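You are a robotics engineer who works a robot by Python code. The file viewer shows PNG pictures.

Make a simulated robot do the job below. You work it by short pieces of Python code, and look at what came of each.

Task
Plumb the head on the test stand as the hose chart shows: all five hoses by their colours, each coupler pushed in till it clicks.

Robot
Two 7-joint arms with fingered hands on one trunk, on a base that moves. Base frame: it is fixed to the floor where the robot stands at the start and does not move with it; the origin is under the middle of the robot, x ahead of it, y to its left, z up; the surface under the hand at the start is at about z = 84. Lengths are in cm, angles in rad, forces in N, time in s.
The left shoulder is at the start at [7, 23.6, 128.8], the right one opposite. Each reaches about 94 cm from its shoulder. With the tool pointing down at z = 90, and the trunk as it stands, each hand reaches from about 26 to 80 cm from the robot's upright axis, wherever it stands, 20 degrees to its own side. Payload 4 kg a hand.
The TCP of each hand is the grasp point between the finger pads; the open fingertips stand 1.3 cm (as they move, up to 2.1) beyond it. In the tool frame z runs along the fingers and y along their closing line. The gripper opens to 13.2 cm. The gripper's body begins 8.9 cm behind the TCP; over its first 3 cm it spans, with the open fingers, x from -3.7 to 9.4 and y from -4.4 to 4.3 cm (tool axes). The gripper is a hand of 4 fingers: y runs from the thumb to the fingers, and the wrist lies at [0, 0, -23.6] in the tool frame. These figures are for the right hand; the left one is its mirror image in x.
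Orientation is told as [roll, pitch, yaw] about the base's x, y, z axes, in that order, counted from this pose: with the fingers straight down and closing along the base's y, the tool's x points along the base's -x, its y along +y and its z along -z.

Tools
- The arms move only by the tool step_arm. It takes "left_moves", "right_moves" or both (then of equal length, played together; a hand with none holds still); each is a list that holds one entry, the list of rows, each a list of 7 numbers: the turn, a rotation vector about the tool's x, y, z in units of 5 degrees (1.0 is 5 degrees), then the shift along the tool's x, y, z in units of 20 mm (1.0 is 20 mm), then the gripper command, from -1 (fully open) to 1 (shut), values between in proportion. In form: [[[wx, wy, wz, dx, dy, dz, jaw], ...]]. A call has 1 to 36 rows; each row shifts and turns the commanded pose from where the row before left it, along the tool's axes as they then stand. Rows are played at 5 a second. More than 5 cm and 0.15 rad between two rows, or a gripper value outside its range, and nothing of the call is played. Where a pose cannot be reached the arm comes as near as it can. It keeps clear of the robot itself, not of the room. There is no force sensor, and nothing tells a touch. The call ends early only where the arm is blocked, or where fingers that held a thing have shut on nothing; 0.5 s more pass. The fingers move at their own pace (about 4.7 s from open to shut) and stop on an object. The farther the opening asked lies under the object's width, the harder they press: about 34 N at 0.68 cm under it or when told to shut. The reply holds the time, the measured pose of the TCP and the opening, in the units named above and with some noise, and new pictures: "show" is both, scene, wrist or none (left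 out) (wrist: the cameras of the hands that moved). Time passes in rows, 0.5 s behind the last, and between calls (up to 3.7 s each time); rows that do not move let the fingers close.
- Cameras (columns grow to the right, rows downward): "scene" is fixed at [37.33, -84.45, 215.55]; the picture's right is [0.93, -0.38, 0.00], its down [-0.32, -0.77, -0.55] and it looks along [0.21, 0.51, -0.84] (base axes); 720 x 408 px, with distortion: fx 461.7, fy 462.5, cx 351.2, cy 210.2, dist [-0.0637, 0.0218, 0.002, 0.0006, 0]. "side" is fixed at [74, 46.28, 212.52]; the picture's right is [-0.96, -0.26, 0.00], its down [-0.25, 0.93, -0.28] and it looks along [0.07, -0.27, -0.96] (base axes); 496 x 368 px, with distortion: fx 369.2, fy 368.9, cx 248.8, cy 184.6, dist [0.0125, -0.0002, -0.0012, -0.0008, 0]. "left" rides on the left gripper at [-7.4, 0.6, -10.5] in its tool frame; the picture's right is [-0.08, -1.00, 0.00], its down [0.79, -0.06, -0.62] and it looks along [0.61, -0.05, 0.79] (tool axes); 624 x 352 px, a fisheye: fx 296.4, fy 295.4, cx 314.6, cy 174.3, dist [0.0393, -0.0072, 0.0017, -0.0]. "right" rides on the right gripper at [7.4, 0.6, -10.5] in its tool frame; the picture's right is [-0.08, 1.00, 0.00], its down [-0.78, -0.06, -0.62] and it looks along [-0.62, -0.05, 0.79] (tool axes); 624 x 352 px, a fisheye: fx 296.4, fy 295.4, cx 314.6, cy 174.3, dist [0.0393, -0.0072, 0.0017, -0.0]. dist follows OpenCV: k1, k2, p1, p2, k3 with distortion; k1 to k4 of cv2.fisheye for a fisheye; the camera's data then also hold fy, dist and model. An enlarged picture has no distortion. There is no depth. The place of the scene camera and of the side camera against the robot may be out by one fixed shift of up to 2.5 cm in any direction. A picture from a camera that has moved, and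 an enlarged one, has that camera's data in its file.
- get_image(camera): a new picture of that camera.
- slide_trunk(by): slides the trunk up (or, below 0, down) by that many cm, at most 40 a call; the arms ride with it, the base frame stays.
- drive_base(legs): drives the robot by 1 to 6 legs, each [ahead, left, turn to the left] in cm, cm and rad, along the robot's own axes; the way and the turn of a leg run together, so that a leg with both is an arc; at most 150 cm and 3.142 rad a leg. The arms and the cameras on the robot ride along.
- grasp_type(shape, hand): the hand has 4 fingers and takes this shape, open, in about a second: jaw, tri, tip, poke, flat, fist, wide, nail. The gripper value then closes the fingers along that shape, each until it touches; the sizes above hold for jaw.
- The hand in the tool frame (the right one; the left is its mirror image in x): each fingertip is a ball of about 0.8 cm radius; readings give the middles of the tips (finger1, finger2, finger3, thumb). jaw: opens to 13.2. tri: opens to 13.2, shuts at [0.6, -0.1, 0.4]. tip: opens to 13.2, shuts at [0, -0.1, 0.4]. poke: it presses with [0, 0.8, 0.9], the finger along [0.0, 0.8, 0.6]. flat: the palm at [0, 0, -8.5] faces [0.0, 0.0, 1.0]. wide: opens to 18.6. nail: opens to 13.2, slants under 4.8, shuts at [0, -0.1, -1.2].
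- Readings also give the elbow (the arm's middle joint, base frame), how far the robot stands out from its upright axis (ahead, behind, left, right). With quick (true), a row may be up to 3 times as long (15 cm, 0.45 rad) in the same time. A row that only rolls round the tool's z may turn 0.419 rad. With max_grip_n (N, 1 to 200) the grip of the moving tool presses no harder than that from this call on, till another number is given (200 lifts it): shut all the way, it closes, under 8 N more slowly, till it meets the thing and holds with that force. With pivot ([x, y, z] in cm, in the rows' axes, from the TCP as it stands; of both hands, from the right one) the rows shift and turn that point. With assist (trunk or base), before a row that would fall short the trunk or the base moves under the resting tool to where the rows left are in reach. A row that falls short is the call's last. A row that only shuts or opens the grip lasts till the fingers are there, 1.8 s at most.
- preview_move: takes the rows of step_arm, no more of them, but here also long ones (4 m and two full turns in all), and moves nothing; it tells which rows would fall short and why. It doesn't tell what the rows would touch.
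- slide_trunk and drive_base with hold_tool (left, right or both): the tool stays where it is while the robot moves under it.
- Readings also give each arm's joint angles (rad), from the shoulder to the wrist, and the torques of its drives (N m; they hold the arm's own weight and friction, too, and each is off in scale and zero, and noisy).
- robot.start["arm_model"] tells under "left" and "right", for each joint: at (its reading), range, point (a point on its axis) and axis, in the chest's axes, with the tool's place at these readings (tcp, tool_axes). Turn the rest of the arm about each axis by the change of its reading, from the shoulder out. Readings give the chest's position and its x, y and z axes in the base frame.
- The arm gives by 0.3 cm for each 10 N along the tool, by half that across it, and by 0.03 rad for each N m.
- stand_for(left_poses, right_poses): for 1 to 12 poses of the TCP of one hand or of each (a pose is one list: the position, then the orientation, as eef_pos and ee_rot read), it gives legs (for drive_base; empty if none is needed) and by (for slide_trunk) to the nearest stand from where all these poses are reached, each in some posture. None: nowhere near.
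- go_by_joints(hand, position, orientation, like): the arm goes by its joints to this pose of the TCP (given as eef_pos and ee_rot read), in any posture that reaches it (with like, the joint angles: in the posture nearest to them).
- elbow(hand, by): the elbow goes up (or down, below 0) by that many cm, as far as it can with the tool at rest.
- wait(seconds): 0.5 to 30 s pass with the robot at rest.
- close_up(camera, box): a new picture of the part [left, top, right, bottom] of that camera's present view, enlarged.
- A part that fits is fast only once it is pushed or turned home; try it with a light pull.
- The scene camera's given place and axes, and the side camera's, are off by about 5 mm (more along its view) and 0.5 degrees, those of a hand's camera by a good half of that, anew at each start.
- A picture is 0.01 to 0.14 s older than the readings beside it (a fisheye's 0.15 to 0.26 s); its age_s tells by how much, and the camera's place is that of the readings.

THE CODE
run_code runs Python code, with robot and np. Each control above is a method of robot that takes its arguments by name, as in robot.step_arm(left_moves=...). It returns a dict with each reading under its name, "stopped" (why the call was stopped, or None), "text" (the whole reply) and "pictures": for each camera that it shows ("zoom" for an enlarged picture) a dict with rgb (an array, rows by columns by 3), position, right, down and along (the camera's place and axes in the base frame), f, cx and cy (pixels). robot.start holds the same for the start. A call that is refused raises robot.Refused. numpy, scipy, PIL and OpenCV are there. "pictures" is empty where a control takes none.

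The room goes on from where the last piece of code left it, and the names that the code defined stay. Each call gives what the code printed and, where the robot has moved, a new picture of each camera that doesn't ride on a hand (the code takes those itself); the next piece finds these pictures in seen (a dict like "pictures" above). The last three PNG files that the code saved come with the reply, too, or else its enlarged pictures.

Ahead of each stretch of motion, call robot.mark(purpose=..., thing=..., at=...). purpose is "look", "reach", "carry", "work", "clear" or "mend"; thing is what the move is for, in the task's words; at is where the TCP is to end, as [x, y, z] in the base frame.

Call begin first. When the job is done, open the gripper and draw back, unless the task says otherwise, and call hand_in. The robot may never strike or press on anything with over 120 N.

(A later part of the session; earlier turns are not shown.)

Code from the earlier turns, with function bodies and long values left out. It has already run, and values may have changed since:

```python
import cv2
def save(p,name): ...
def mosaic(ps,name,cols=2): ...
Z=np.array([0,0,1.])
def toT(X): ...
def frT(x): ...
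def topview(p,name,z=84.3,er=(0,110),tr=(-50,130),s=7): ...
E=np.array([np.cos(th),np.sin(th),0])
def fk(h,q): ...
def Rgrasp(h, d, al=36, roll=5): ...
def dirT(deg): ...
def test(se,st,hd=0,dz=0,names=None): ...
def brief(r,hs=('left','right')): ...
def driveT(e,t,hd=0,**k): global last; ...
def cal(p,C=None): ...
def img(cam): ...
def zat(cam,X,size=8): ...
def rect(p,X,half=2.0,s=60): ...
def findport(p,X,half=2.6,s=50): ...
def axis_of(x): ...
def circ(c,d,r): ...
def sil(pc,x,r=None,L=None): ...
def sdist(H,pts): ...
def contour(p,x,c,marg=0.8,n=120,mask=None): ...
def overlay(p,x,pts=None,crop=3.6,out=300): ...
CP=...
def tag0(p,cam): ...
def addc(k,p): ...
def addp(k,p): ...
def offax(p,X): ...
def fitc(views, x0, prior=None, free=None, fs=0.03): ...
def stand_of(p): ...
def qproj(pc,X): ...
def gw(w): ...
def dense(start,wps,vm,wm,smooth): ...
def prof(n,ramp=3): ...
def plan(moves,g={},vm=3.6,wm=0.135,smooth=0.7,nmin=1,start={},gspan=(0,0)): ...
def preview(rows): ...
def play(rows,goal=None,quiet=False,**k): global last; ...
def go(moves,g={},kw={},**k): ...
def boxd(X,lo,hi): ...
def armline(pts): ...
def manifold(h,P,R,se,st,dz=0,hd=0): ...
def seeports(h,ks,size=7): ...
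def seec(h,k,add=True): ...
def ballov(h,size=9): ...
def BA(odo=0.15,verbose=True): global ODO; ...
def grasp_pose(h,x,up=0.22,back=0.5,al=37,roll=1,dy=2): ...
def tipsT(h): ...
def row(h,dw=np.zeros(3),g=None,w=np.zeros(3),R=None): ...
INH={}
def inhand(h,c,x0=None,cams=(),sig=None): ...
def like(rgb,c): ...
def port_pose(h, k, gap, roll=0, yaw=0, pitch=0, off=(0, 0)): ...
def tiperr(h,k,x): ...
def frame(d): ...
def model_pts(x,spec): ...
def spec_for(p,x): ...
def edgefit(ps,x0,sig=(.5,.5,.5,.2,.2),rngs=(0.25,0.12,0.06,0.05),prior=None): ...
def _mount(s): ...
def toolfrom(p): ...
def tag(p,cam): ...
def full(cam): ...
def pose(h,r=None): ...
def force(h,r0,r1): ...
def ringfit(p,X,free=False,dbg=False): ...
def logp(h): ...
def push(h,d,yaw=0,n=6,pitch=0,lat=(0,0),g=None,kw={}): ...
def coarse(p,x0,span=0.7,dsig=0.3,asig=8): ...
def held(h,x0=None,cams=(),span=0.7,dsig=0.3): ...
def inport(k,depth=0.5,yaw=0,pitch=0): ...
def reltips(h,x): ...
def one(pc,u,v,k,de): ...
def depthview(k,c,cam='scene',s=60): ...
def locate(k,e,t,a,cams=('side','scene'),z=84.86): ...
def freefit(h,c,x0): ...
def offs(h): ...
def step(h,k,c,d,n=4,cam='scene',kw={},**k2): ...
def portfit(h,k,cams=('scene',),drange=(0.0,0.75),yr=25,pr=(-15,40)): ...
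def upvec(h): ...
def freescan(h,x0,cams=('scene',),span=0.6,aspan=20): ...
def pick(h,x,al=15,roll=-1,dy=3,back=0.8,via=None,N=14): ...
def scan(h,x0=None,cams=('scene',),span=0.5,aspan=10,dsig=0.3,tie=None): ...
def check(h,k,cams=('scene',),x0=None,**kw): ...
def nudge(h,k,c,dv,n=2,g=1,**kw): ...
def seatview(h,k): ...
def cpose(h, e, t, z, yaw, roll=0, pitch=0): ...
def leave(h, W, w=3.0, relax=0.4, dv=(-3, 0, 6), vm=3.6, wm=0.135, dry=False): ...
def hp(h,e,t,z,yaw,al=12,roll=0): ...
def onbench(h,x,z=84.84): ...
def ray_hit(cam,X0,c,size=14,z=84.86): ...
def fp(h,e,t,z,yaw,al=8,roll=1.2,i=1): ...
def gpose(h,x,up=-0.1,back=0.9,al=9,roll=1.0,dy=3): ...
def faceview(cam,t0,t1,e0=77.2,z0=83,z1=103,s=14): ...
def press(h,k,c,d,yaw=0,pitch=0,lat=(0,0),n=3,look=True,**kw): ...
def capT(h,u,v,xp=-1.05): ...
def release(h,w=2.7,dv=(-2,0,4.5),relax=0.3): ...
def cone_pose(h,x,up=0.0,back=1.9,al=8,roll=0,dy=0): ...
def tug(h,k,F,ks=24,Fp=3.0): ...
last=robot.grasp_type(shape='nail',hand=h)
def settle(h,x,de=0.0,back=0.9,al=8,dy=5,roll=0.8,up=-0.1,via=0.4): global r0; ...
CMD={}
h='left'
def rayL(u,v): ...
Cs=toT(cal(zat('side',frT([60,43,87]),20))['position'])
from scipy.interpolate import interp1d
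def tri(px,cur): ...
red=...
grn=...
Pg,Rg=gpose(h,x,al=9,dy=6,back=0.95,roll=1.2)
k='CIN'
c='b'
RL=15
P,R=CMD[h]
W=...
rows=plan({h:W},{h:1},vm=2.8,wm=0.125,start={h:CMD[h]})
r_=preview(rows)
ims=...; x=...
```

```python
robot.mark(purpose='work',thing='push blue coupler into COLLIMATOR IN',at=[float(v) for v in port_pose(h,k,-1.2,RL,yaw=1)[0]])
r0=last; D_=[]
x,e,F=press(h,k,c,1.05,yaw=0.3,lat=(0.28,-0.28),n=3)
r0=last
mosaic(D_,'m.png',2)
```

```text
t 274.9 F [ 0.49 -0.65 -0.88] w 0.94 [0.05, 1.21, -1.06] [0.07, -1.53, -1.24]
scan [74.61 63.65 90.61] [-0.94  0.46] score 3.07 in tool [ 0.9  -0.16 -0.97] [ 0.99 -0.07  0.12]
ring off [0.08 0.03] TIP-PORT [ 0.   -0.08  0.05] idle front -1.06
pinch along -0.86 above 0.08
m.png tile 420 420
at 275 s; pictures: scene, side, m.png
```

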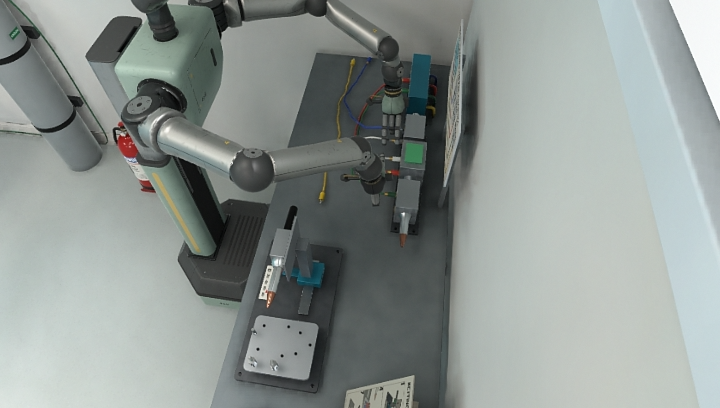

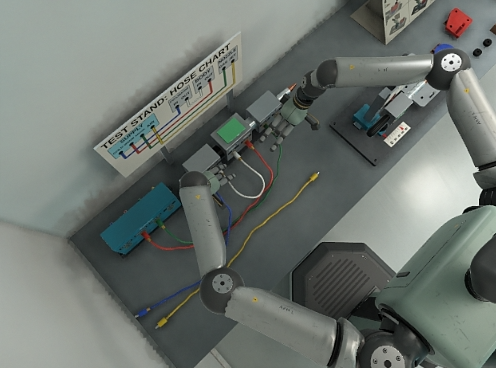

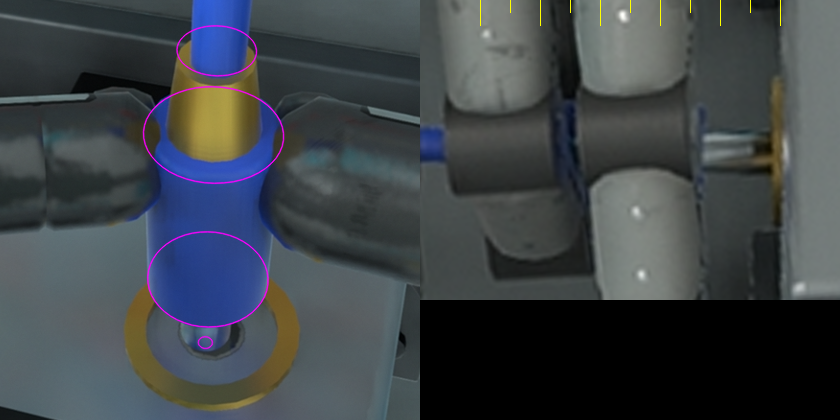

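```python
D_=[]
x,e,F=press(h,k,c,0.6,yaw=0.5,lat=(0.06,-0.12),n=3)
if e[0]>0.25 and F[0]<6 and abs(e[1])<0.12 and abs(e[2])<0.2:
    x,e,F=press(h,k,c,1.55,yaw=2.5,lat=(-0.07,0.0),n=5,max_grip_n=28)
    D_.append(seatview(h,k))
mosaic(D_,'m.png',3)
```

```text
t 275.7 F [4.08 0.78 0.2 ] w 0.94 [0.05, 1.21, -1.06] [0.07, -1.53, -1.24]
scan [74.9  63.77 90.51] [-1.57  0.8 ] score 2.96 in tool [ 0.88 -0.16 -0.98] [ 0.99 -0.07  0.11]
ring off [ 0.07 -0.04] TIP-PORT [0.3  0.02 0.04] idle front -0.82
pinch along -0.83 above 0.08
t 276.9 F [18.26 -0.71 -0.07] w 0.93 [0.01, 1.2, -1.22] [0.04, -1.4, -1.24]
scan [75.97 63.68 90.41] [-0.97  6.25] score 2.72 in tool [ 0.97 -0.14 -0.99] [ 1.   -0.09  0.  ]
ring off [-0.   -0.06] TIP-PORT [1.36 0.03 0.2 ] idle front -0.13
pinch along -0.95 above 0.23
m.png tile 420 420
at 277 s; pictures: scene, side, m.png
```

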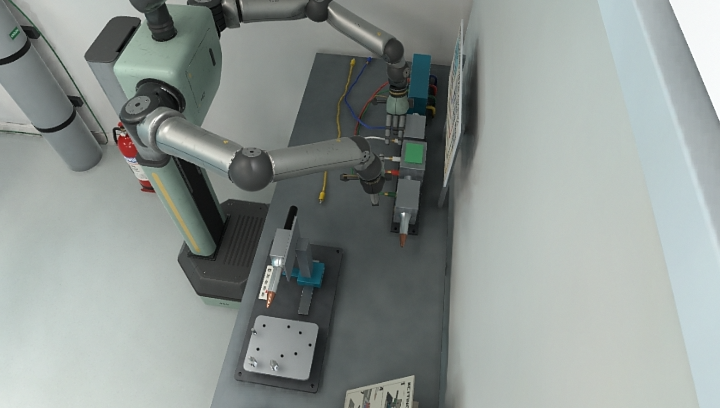

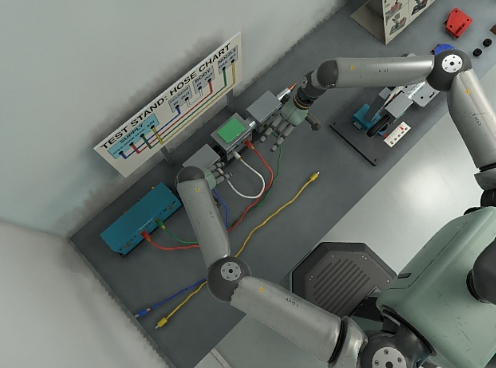

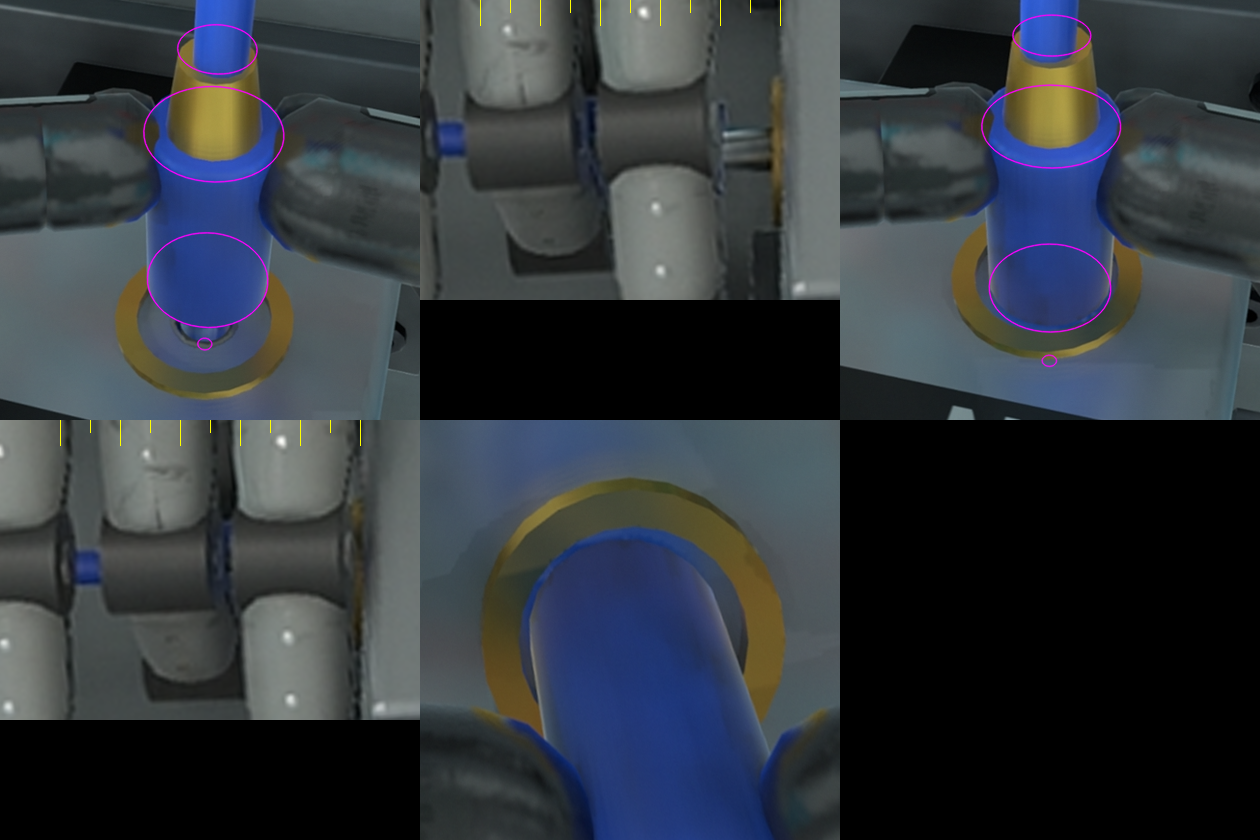

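```python
R=pose(h)[1]
play({h:[row(h,0.12*E+0.08*Z,g=1,R=R),row(h,-0.6*E,g=1,R=R),row(h,-0.52*E-0.05*Z,g=1,R=R)]},quiet=True); F=force(h,r0,last); print(F)
x,OFF,e,ims=check(h,k,cams=())
mosaic(ims+[seatview(h,k)],'m.png',3)
```

```text
[ 0.32 -0.05  1.86]
scan [75.98 63.7  90.43] [-1.07  5.08] score 2.63 in tool [ 1.08 -0.16 -0.88] [ 1.   -0.09  0.03]
ring off [ 0.04 -0.08] TIP-PORT [ 1.37 -0.    0.18] idle front -0.27
pinch along -1.06 above 0.32
m.png tile 420 420
at 278 s; pictures: scene, side, m.png
```

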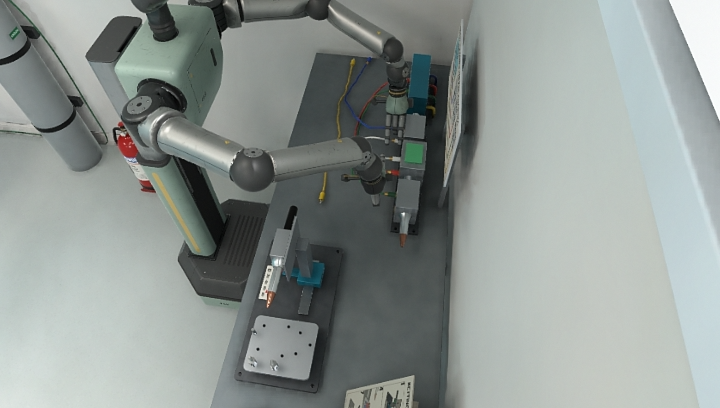

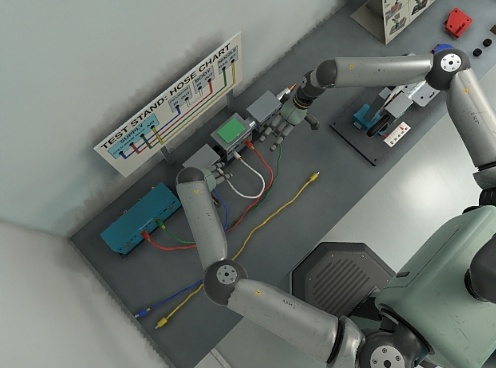

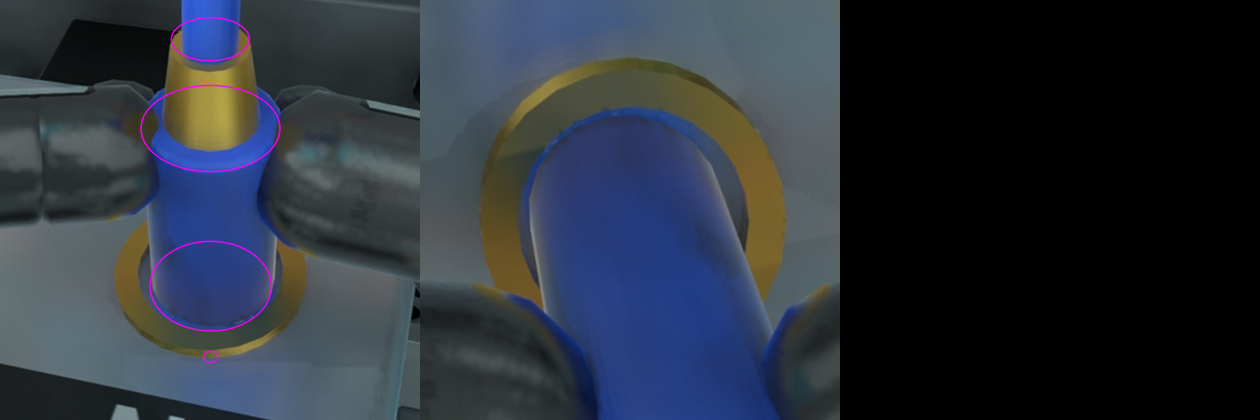

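```python
F=tug(h,k,F[0],22); D_=[seatview(h,k)]
robot.mark(purpose='clear',thing='blue coupler in COLLIMATOR IN',at=[float(v) for v in pose(h)[0]+frT([-4.5,3,6.5])])
release(h,w=2.5,dv=(-4.5,3,6.5),relax=max(0.0,-F[0]/22))
D_+=[seatview(h,k),seatview(h,'COUT'),depthview(k,c),depthview('COUT','w'),depthview('GAS','g')]
D_+=locate('yR',52.4,34,-90)
mosaic(D_,'m.png',3)
topview(cal(zat('side',frT([63,60,85]),120)),'c.png',z=84.6,er=(35,90),tr=(5,115),s=11)
```

```text
tug [-4.66 -0.54  1.5 ]
t 281.7 stopped None base [  4.62  44.18 128.75] 0.23
  left T [70.46 66.23 96.13] w 2.64 q [ 1.69  0.66 -1.86  1.32 -1.11  0.28  0.59] elb [ 40.51  87.   131.33] 
    tau [22.73 -1.6   8.44 -1.55  0.56  0.18  0.37] tips [0.0, 2.06, -1.14] [0.03, -2.23, -1.29]
ring not found 0
scene sleeve front -0.2 rear -2.8
scene sleeve front -0.15 rear -2.82
scene sleeve front -0.2 rear -2.8
yR [52.39 33.95 84.89] [-89.62  -0.41] 41.2
m.png tile 420 420
at 282 s; pictures: scene, side, m.png, c.png
```

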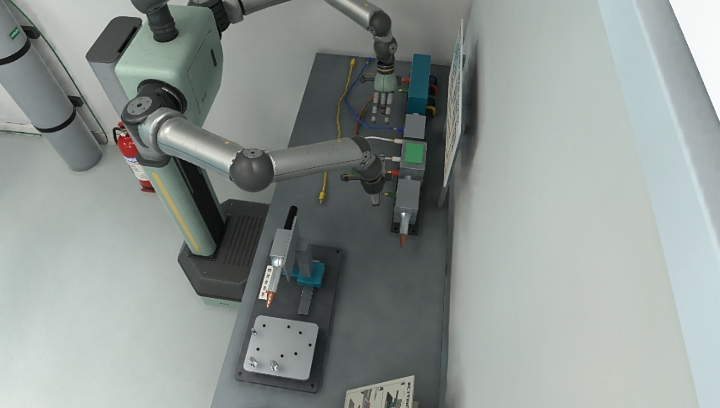

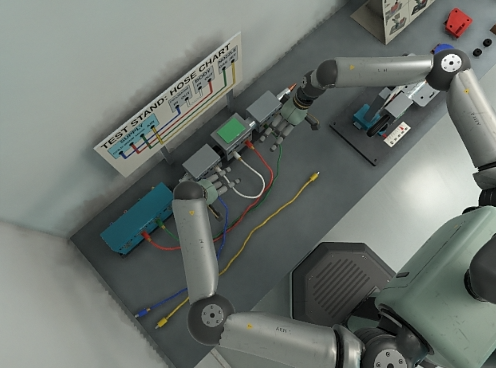

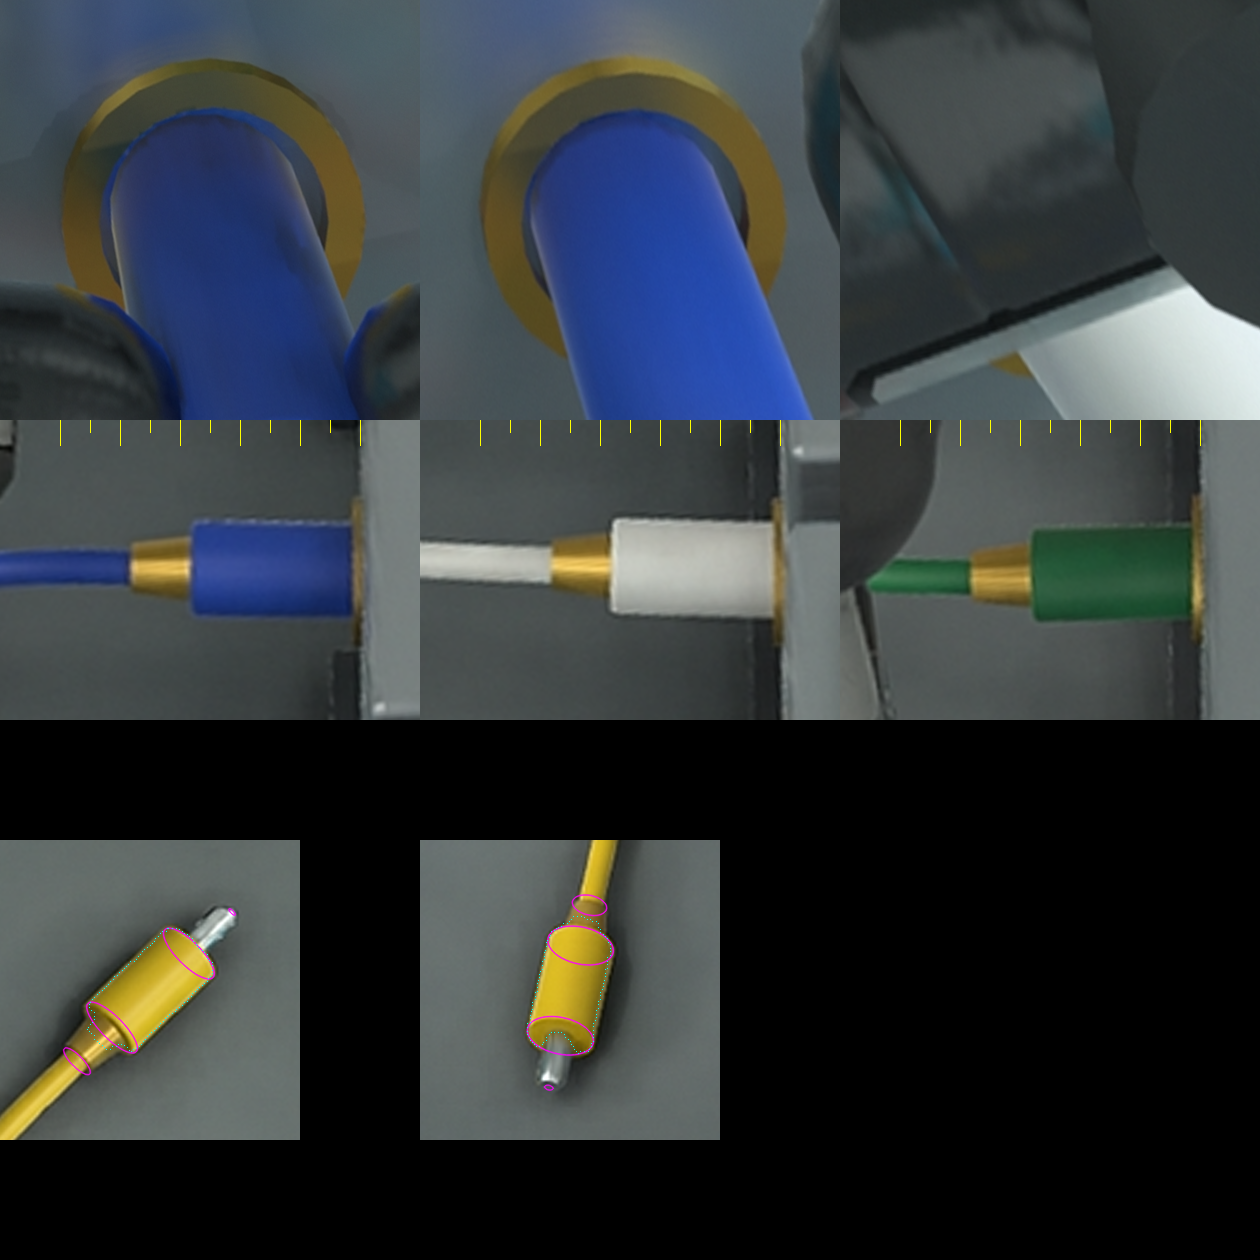

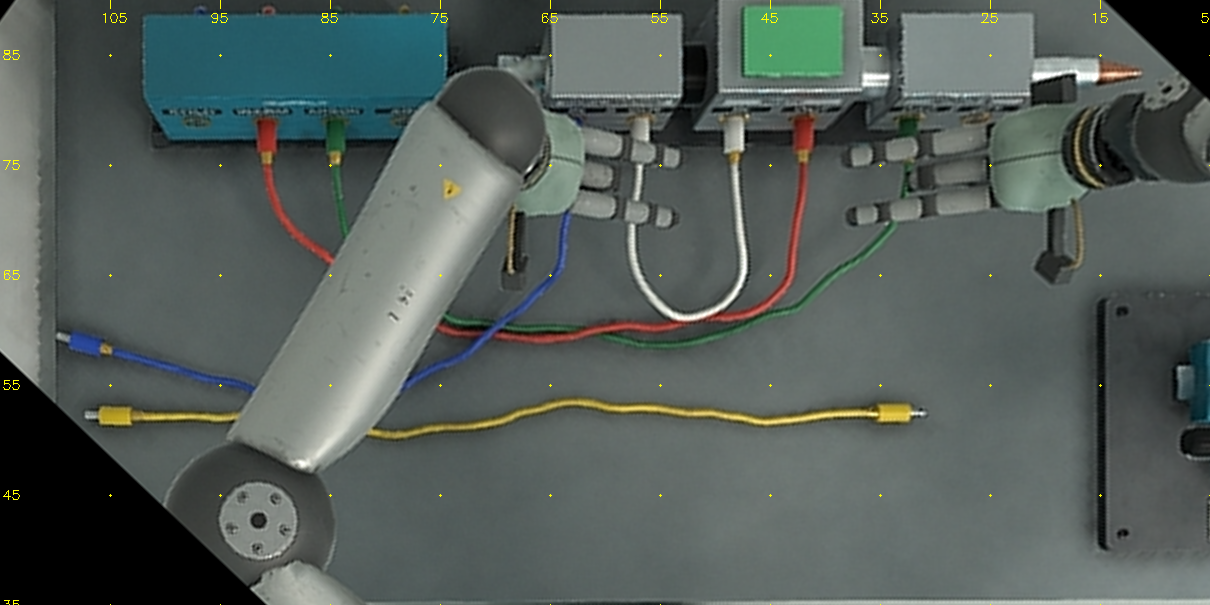

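```python
h='right'
x=CP['yR'].copy(); x[2]=84.85; x[4]=0
Pg,Rg=gpose(h,x,al=9,dy=6,back=0.95,roll=0.8)
W=[hp(h,61,33,95,-35,al=8,roll=12),hp(h,53.5,34.5,90,-76,al=9,roll=2),(Pg+2.6*Z,Rg)]
rows=plan({h:W},{h:gw(2.7)}); r_=preview(rows)
if 'every row' in r_['text']:
    robot.mark(purpose='reach',thing='yellow hose, right coupler',at=[float(v) for v in Pg])
    play(rows,{h:W[-1]}); print(last['stands out'])
    x,ims=scan(h,x,cams=(),span=0.6); print(tipsT(h)); x=onbench(h,x)
    mosaic(ims+[seatview(h,'BOUT'),seatview(h,'BIN')],'m.png',3); save(img(h),'l.png')
```

```text
15 rows: every row is in reach
right fingertips at the last pose, as now bent (base frame): [[73.2, 0.7, 86.9], [65.0, 2.0, 87.2], [71.4, -3.5, 87.7], [60.9, 3.9, 87.2]]
t 285.0 stopped None base [  4.62  44.18 128.7 ] 0.23
  right T [52.62 34.87 86.14] w 2.79 q [ 1.62  0.26 -2.01  1.74 -1.29 -0.07  2.93] elb [ 46.32  14.52 129.16] 
    tau [19.18  0.66  6.45 -0.64  0.02 -0.24  0.32] tips [0.03, 2.25, -1.09] [0.02, -2.35, -1.17]
  err right [0.08 0.3  0.15] [ 0.1  -0.03 -0.12]
[69.3, 28.8, 50.5, 36.8]
scan [52.39 34.11 84.79] [-90.21   1.68] score 2.93 in tool [-0.64 -0.33  1.64] [-0.99 -0.11  0.12]
[[62.38 38.59 87.17]
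 [54.8  35.47 87.42]
 [63.12 34.05 88.05]
 [50.23 34.97 87.44]]
on bench [52.39 34.15 84.84] -90.21476722045941
ring not found 0
ring not found 0
m.png tile 420 420
at 285 s; pictures: scene, side, m.png, l.png
```

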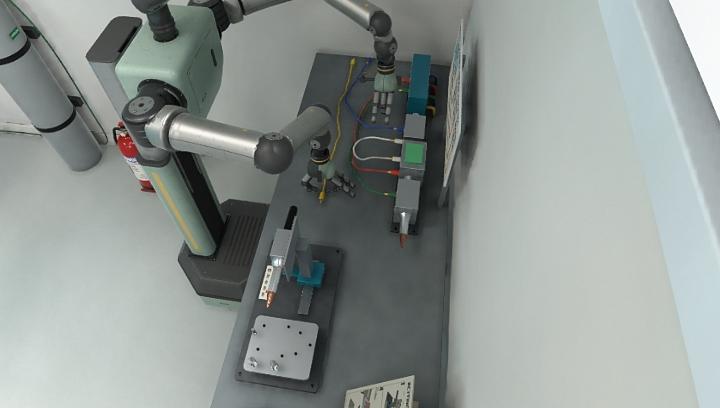

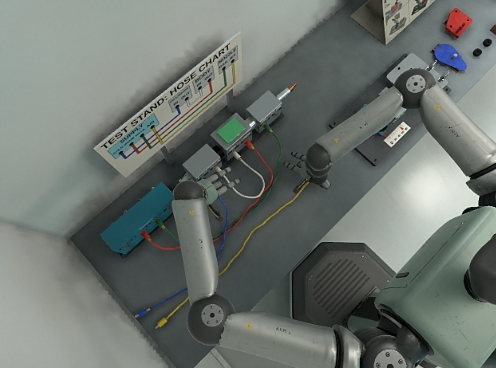

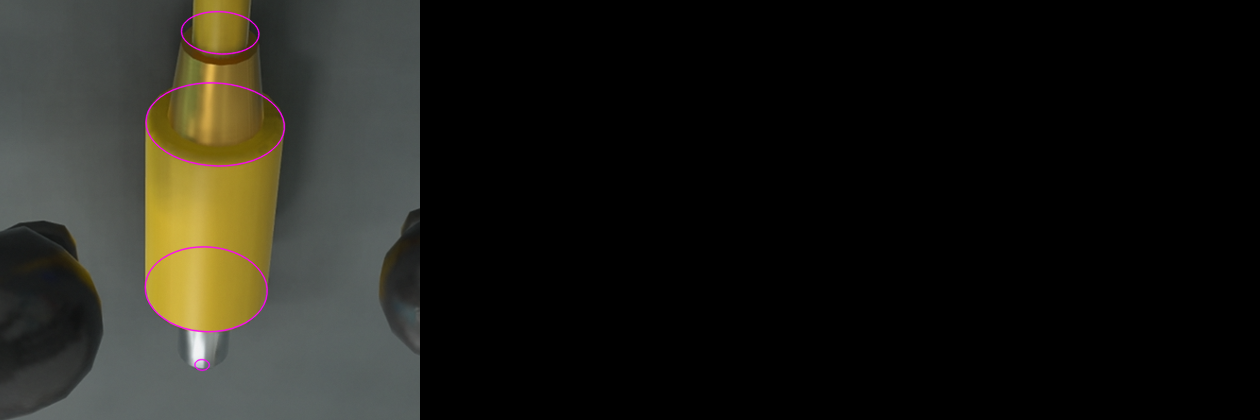

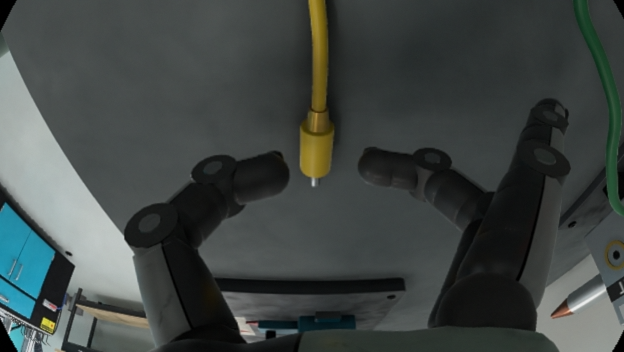

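```python
x[:3]=(x[:3]+CP['yR'][:3])/2; x[2]=84.84
x,ims=settle(h,x,de=0.0,back=0.95,al=8,dy=6.5,roll=0.8,up=-0.17,via=1.0)
mosaic(ims,'m.png',2)
```

```text
t 286.6 stopped None base [  4.62  44.18 128.68] 0.17
  right T [52.65 34.8  83.59] w 2.91 q [ 1.57  0.27 -2.03  1.71 -1.25 -0.11  2.9 ] elb [ 45.93  14.24 127.07] 
    tau [16.51 -0.97  4.92 -1.48  0.91 -0.17  0.32] tips [0.04, 2.18, -1.26] [-0.02, -2.29, -1.42]
  err right [ 0.09 -0.25  0.31] [ 0.14  0.08 -0.  ]
[ 0.88  1.92 -8.21]
[[62.5  38.19 84.96]
 [54.74 35.05 85.06]
 [63.14 33.6  85.46]
 [50.3  34.52 85.17]]
scan [52.48 33.88 84.95] [-89.85   1.53] score 2.84 in tool [-0.86 -0.19 -1.06] [-0.99 -0.11  0.11]
pinch along -0.9 above 0.19
tips rel (along,left,up) finger [-1.16  2.26  0.14] thumb [-0.64 -2.18  0.23]
t 288.3 stopped None base [  4.62  44.18 128.66] 0.23
  right T [52.57 34.74 83.49] w 1.27 q [ 1.57  0.27 -2.03  1.71 -1.24 -0.12  2.9 ] elb [ 46.14  14.11 127.42] 
    tau [16.33 -0.26  4.99  0.07  0.22  0.43  0.29] tips [-0.02, 1.04, -1.29] [-0.01, -1.48, -1.48]
[-2.38  0.46 -4.7 ]
scan [52.47 34.03 84.9 ] [-88.19   2.21] score 2.93 in tool [-1.1  -0.29 -1.03] [-0.99 -0.07  0.09]
pinch along -1.12 above 0.25
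tips rel (along,left,up) finger [-1.2   1.24  0.19] thumb [-1.04 -1.28  0.31]
m.png tile 420 420
at 288 s; pictures: scene, side, m.png
```

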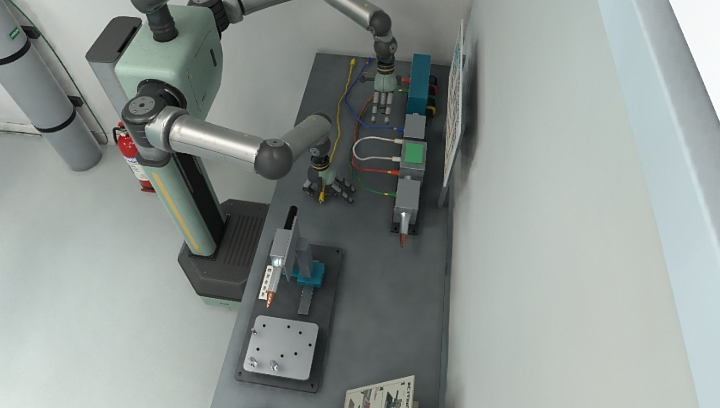

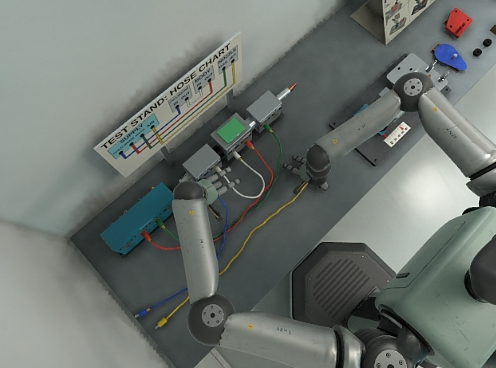

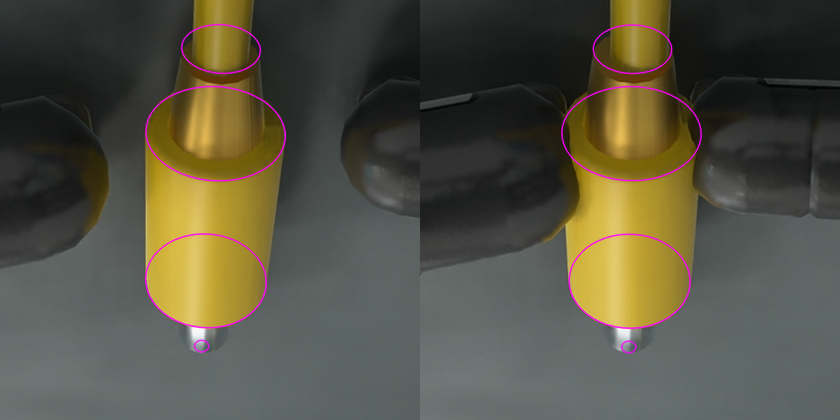

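```python
k='JET'; c='y'; RL=15; CAMD='scene'
INH[h]=(np.array([-1.0,-0.29,-1.13]),INH[h][1])
P,R=CMD[h]
W=[(P+2.7*Z,R),cpose(h,56,31.5,90.8,-64,4),cpose(h,63.5,28.9,92.8,-26,12),cpose(h,69,28.7,92.4,-6,RL),port_pose(h,k,2.6,RL,yaw=0,off=(0,0.7)),port_pose(h,k,1.1,RL,yaw=0.5,off=(0,0.0))]
rows=plan({h:W},{h:1},vm=2.5,wm=0.12,start={h:CMD[h]}); r_=preview(rows)
if 'every row' in r_['text']:
    robot.mark(purpose='carry',thing='yellow hose coupler to JET',at=[float(v) for v in W[-1][0]])
    play(rows,{h:W[-1]},max_grip_n=22); print(last[h+'_fingertips']); print(tipsT(h))
    x,OFF,e,ims=check(h,k,cams=('scene',),span=0.6,aspan=20)
    mosaic(ims,'m.png',3); save(img(h),'l.png')
```

```text
18 rows: every row is in reach
right fingertips at the last pose, as now bent (base frame): [[79.2, -2.9, 92.7], [77.4, -11.9, 90.7], [83.1, -5.5, 92.5], [76.2, -14.3, 90.2]]
t 292.4 stopped None base [  4.62  44.18 128.92] 0.23
  right T [72.59 29.12 89.15] w 0.97 q [ 1.69  0.41 -2.19  1.18 -0.78  0.41  0.85] elb [ 44.86   9.28 131.01] 
    tau [24.93  0.48  7.22 -3.09  0.78  0.09  0.27] tips [-0.02, 1.12, -1.09] [0.01, -1.59, -1.35]
  err right [-0.01 -0.33 -0.11] [ 0.25 -0.27 -0.23]
[[2.29, 7.81, 0.39], [-0.02, 1.12, -1.09], [-2.28, 7.83, 0.45], [0.01, -1.59, -1.35]]
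[[69.82 36.4  90.73]
 [72.52 29.7  90.66]
 [74.35 36.68 91.2 ]
 [72.69 27.02 90.19]]
scan [73.53 28.49 90.33] [0.03 1.03] score 2.93 in tool [-0.92 -0.21 -1.  ] [-0.99 -0.08  0.08]
ring off [-0.17  0.03] TIP-PORT [-1.19 -0.1  -0.21] idle front -2.19
pinch along -0.92 above 0.15
m.png tile 420 420
at 292 s; pictures: scene, side, m.png, l.png
```

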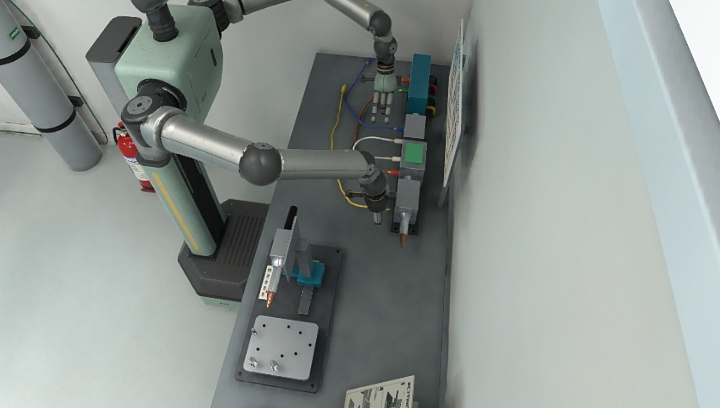

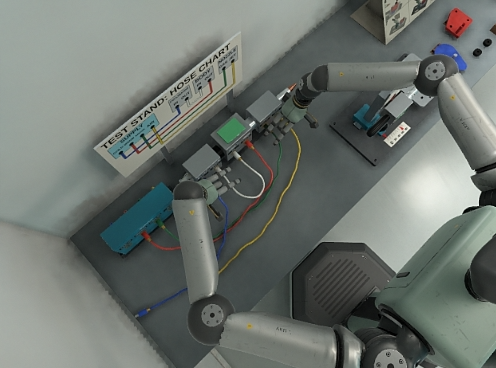

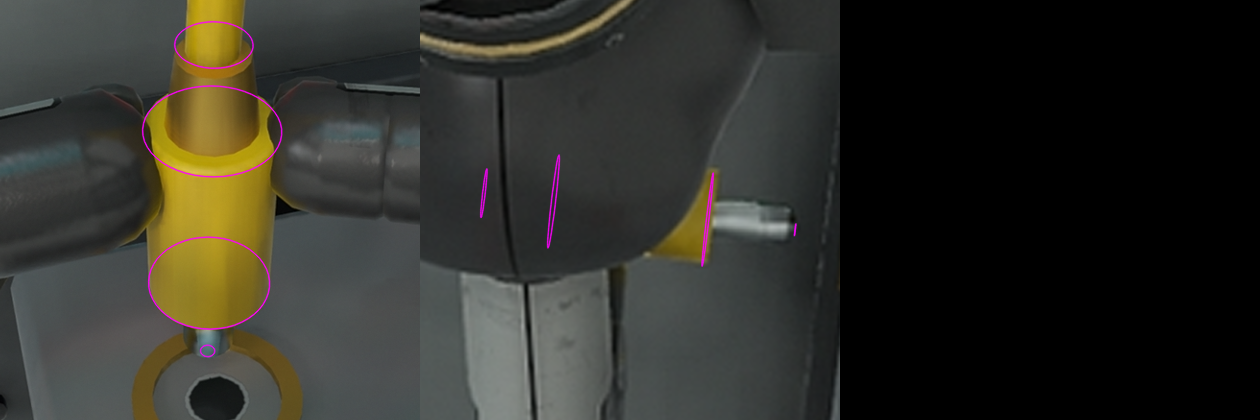

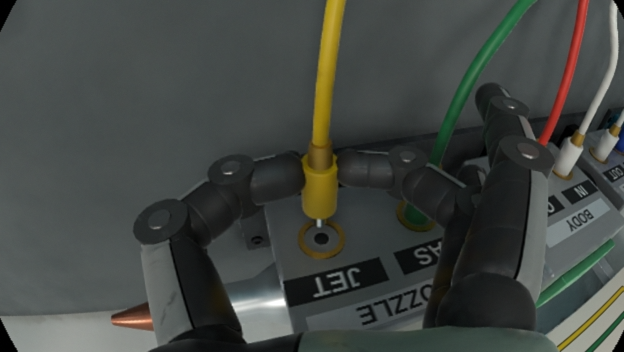

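```python
robot.mark(purpose='work',thing='push yellow coupler into JET',at=[float(v) for v in port_pose(h,k,-1.2,RL,yaw=1)[0]])
r0=last; D_=[seatview(h,'BIN'),seatview(h,'COUT')]
x,e,F=press(h,k,c,1.1,yaw=0.3,lat=(0.1,0.2),n=3)
r0=last
mosaic(D_,'m.png',2)
```

```text
t 293.3 F [ 0.38 -0.15 -0.44] w 0.97 [-0.02, 1.12, -1.09] [0.01, -1.59, -1.35]
scan [74.62 28.69 90.54] [0.17 1.75] score 2.75 in tool [-0.93 -0.21 -1.02] [-1.   -0.08  0.06]
ring off [-0.1   0.11] TIP-PORT [-0.1   0.04 -0.05] idle front -1.18
pinch along -0.93 above 0.15
m.png tile 420 420
at 293 s; pictures: scene, side, m.png
```

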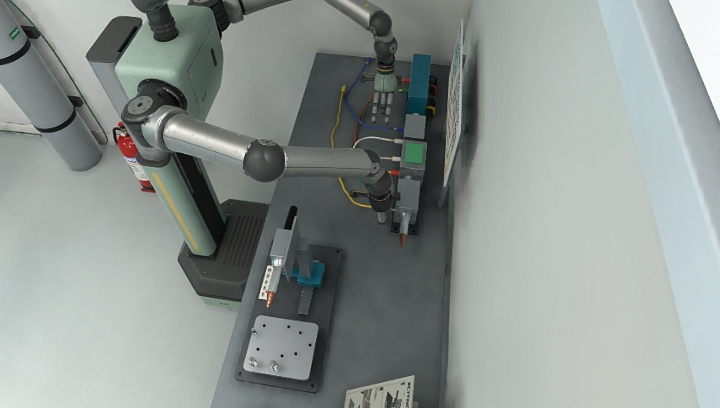

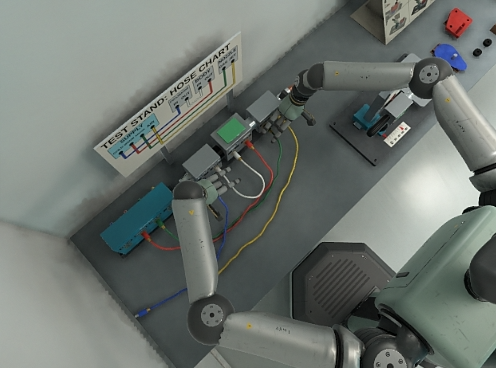

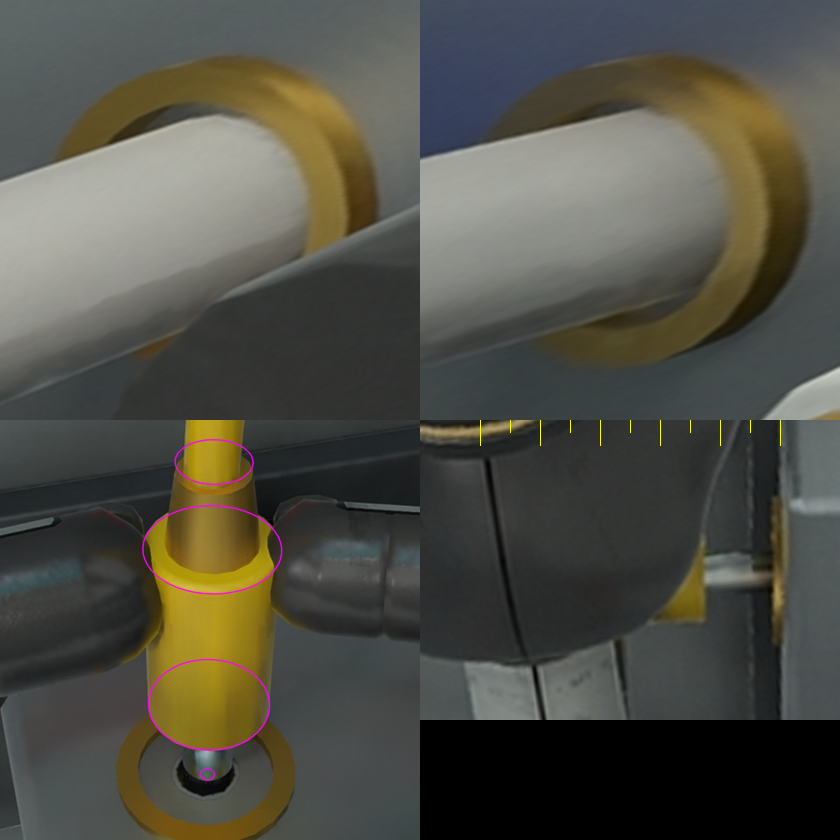

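```python
D_=[]
x,e,F=press(h,k,c,0.65,yaw=0.5,lat=(-0.02,-0.02),n=3)
if e[0]>0.22 and F[0]<6 and abs(e[1])<0.12 and abs(e[2])<0.2:
    x,e,F=press(h,k,c,1.65,yaw=2.0,lat=(0.02,0.05),n=5,max_grip_n=28)
    D_.append(seatview(h,k))
mosaic(D_,'m.png',3)
```

```text
t 294.4 F [ 2.83  0.15 -0.77] w 0.94 [-0.03, 1.07, -1.02] [0.01, -1.59, -1.35]
scan [75.14 28.49 90.53] [0.81 3.1 ] score 2.7 in tool [-0.92 -0.21 -1.02] [-1.   -0.07  0.04]
ring off [-0.19 -0.02] TIP-PORT [ 0.42 -0.05  0.13] idle front -0.72
pinch along -0.91 above 0.13
t 295.7 F [20.34  1.39 -2.24] w 0.91 [-0.03, 1.07, -1.02] [-0.04, -1.44, -1.42]
scan [75.81 28.55 90.74] [1.01 2.52] score 2.46 in tool [-0.78 -0.17 -1.15] [-0.99 -0.1   0.04]
ring off [-0.13  0.08] TIP-PORT [ 1.09 -0.03  0.22] idle front -0.13
pinch along -0.74 above 0.04
m.png tile 420 420
at 296 s; pictures: scene, side, m.png
```

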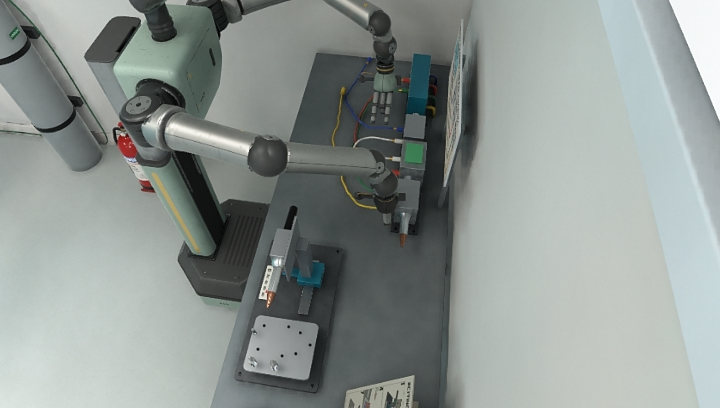

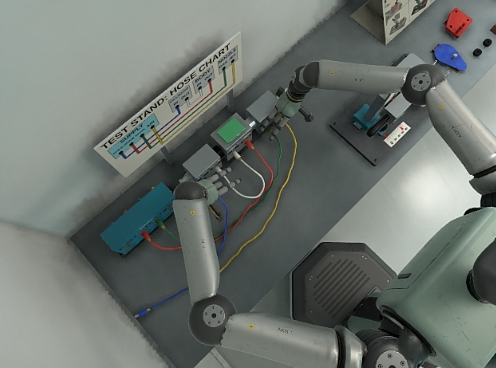

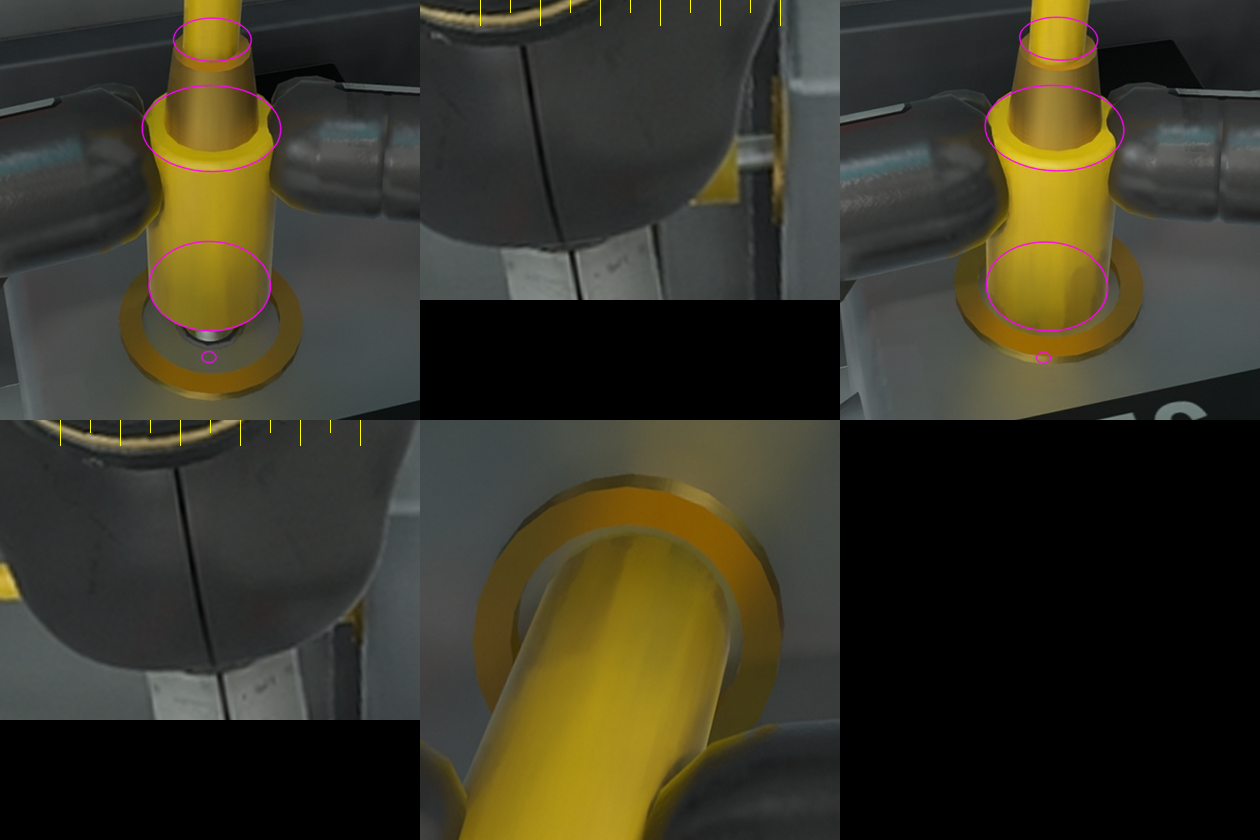

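```python
R=pose(h)[1]
play({h:[row(h,0.08*E+0.05*Z,g=1,R=R),row(h,-0.7*E,g=1,R=R),row(h,-0.58*E-0.05*Z,g=1,R=R)]},quiet=True); F=force(h,r0,last); print(F)
mosaic([seatview(h,k)],'m.png',3)
```

```text
[ 0.41  0.92 -1.04]
m.png tile 420 420
at 296 s; pictures: scene, side, m.png
```

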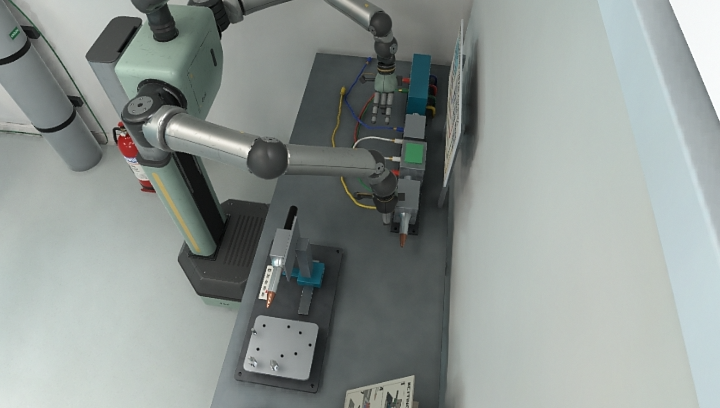

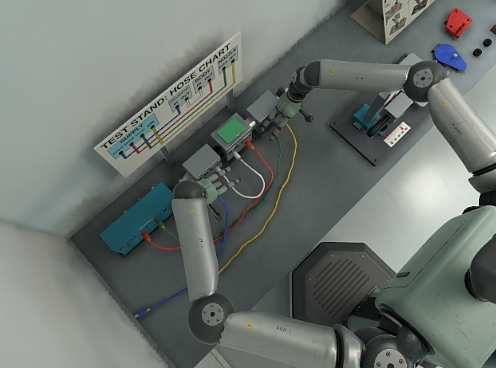

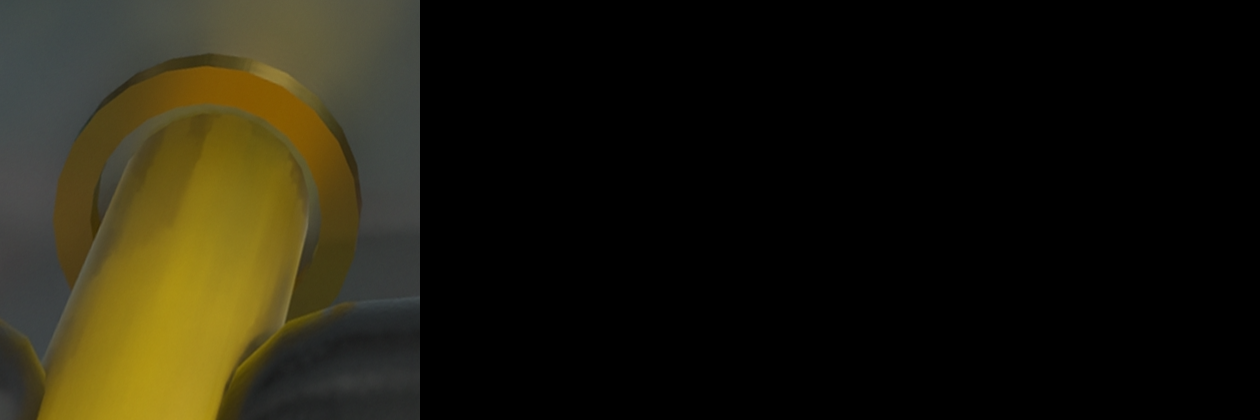

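```python
F=tug(h,k,F[0],21); D_=[seatview(h,k)]
Wf=[hp(h,62,26,104,0,al=14,roll=5)]
robot.mark(purpose='clear',thing='yellow coupler in JET',at=[float(v) for v in Wf[-1][0]])
def leave(h,W,w=2.6,relax=0.2,dv=(-2.5,0,5.5),vm=3.6,wm=0.135,w2=None):
    g=gw(w); P,R=pose(h); rows=[row(h,relax*E,g=1,R=R),row(h,0.03*E,g=g,R=R),row(h,-0.05*E,g=g,R=R),row(h,-0.15*E+0.1*Z,g=g,R=R)]
    P1=P-0.15*E+0.1*Z; rr=plan({h:[(P1+frT(dv),R)]+W},{h:g},vm=vm,wm=wm,start={h:(P1,R)})[h]
    if w2: 
        for r_ in rr[4:]: r_[6]=gw(w2)
    return play({h:rows+rr},{h:W[-1]})
leave(h,Wf,relax=max(0.0,-F[0]/21),dv=(-2.5,-1,5.5),w2=6)
D_+=[seatview(h,k),seatview(h,'GAS'),depthview(k,c),depthview('GAS','g'),depthview('BOUT','r')]
q=ray_hit('scene',frT([51,87,85]),'y'); print(q)
D_+=locate('yL',q[0],q[1],90,cams=('scene',))+locate('bL',58.7,107.2,75)
mosaic(D_,'m.png',3)
save(zat('scene',frT([58,95,85]),36),'s.png'); save(zat('side',frT([60,105,88]),30),'s2.png')
```

```text
tug [-4.62  0.85 -0.28]
t 301.0 stopped None base [  4.62  44.18 128.79] 0.23
  right T [ 61.96  26.29 103.93] w 5.98 q [ 2.08  0.68 -2.09  1.91 -1.09  0.1   1.22] elb [ 37.5    1.24 141.69] 
    tau [18.46 -2.46  8.23 -3.69  0.49 -0.05  0.18] tips [0.01, 3.82, -0.27] [0.03, -4.01, -0.52]
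  err right [-0.13  0.1   0.07] [-0.12 -0.03  0.31]
ring not found 0
scene sleeve front -0.0 rear -2.82
scene sleeve front -0.18 rear -2.82
scene sleeve front -0.15 rear -2.82
[50.84 86.7  84.86]
yL [50.89 86.5  84.86] [90.86 -0.51] 26.7
bL [ 58.7  107.11  84.86] [74.   -0.44] 40.4
m.png tile 420 420
at 301 s; pictures: scene, side, m.png, s.png, s2.png
```

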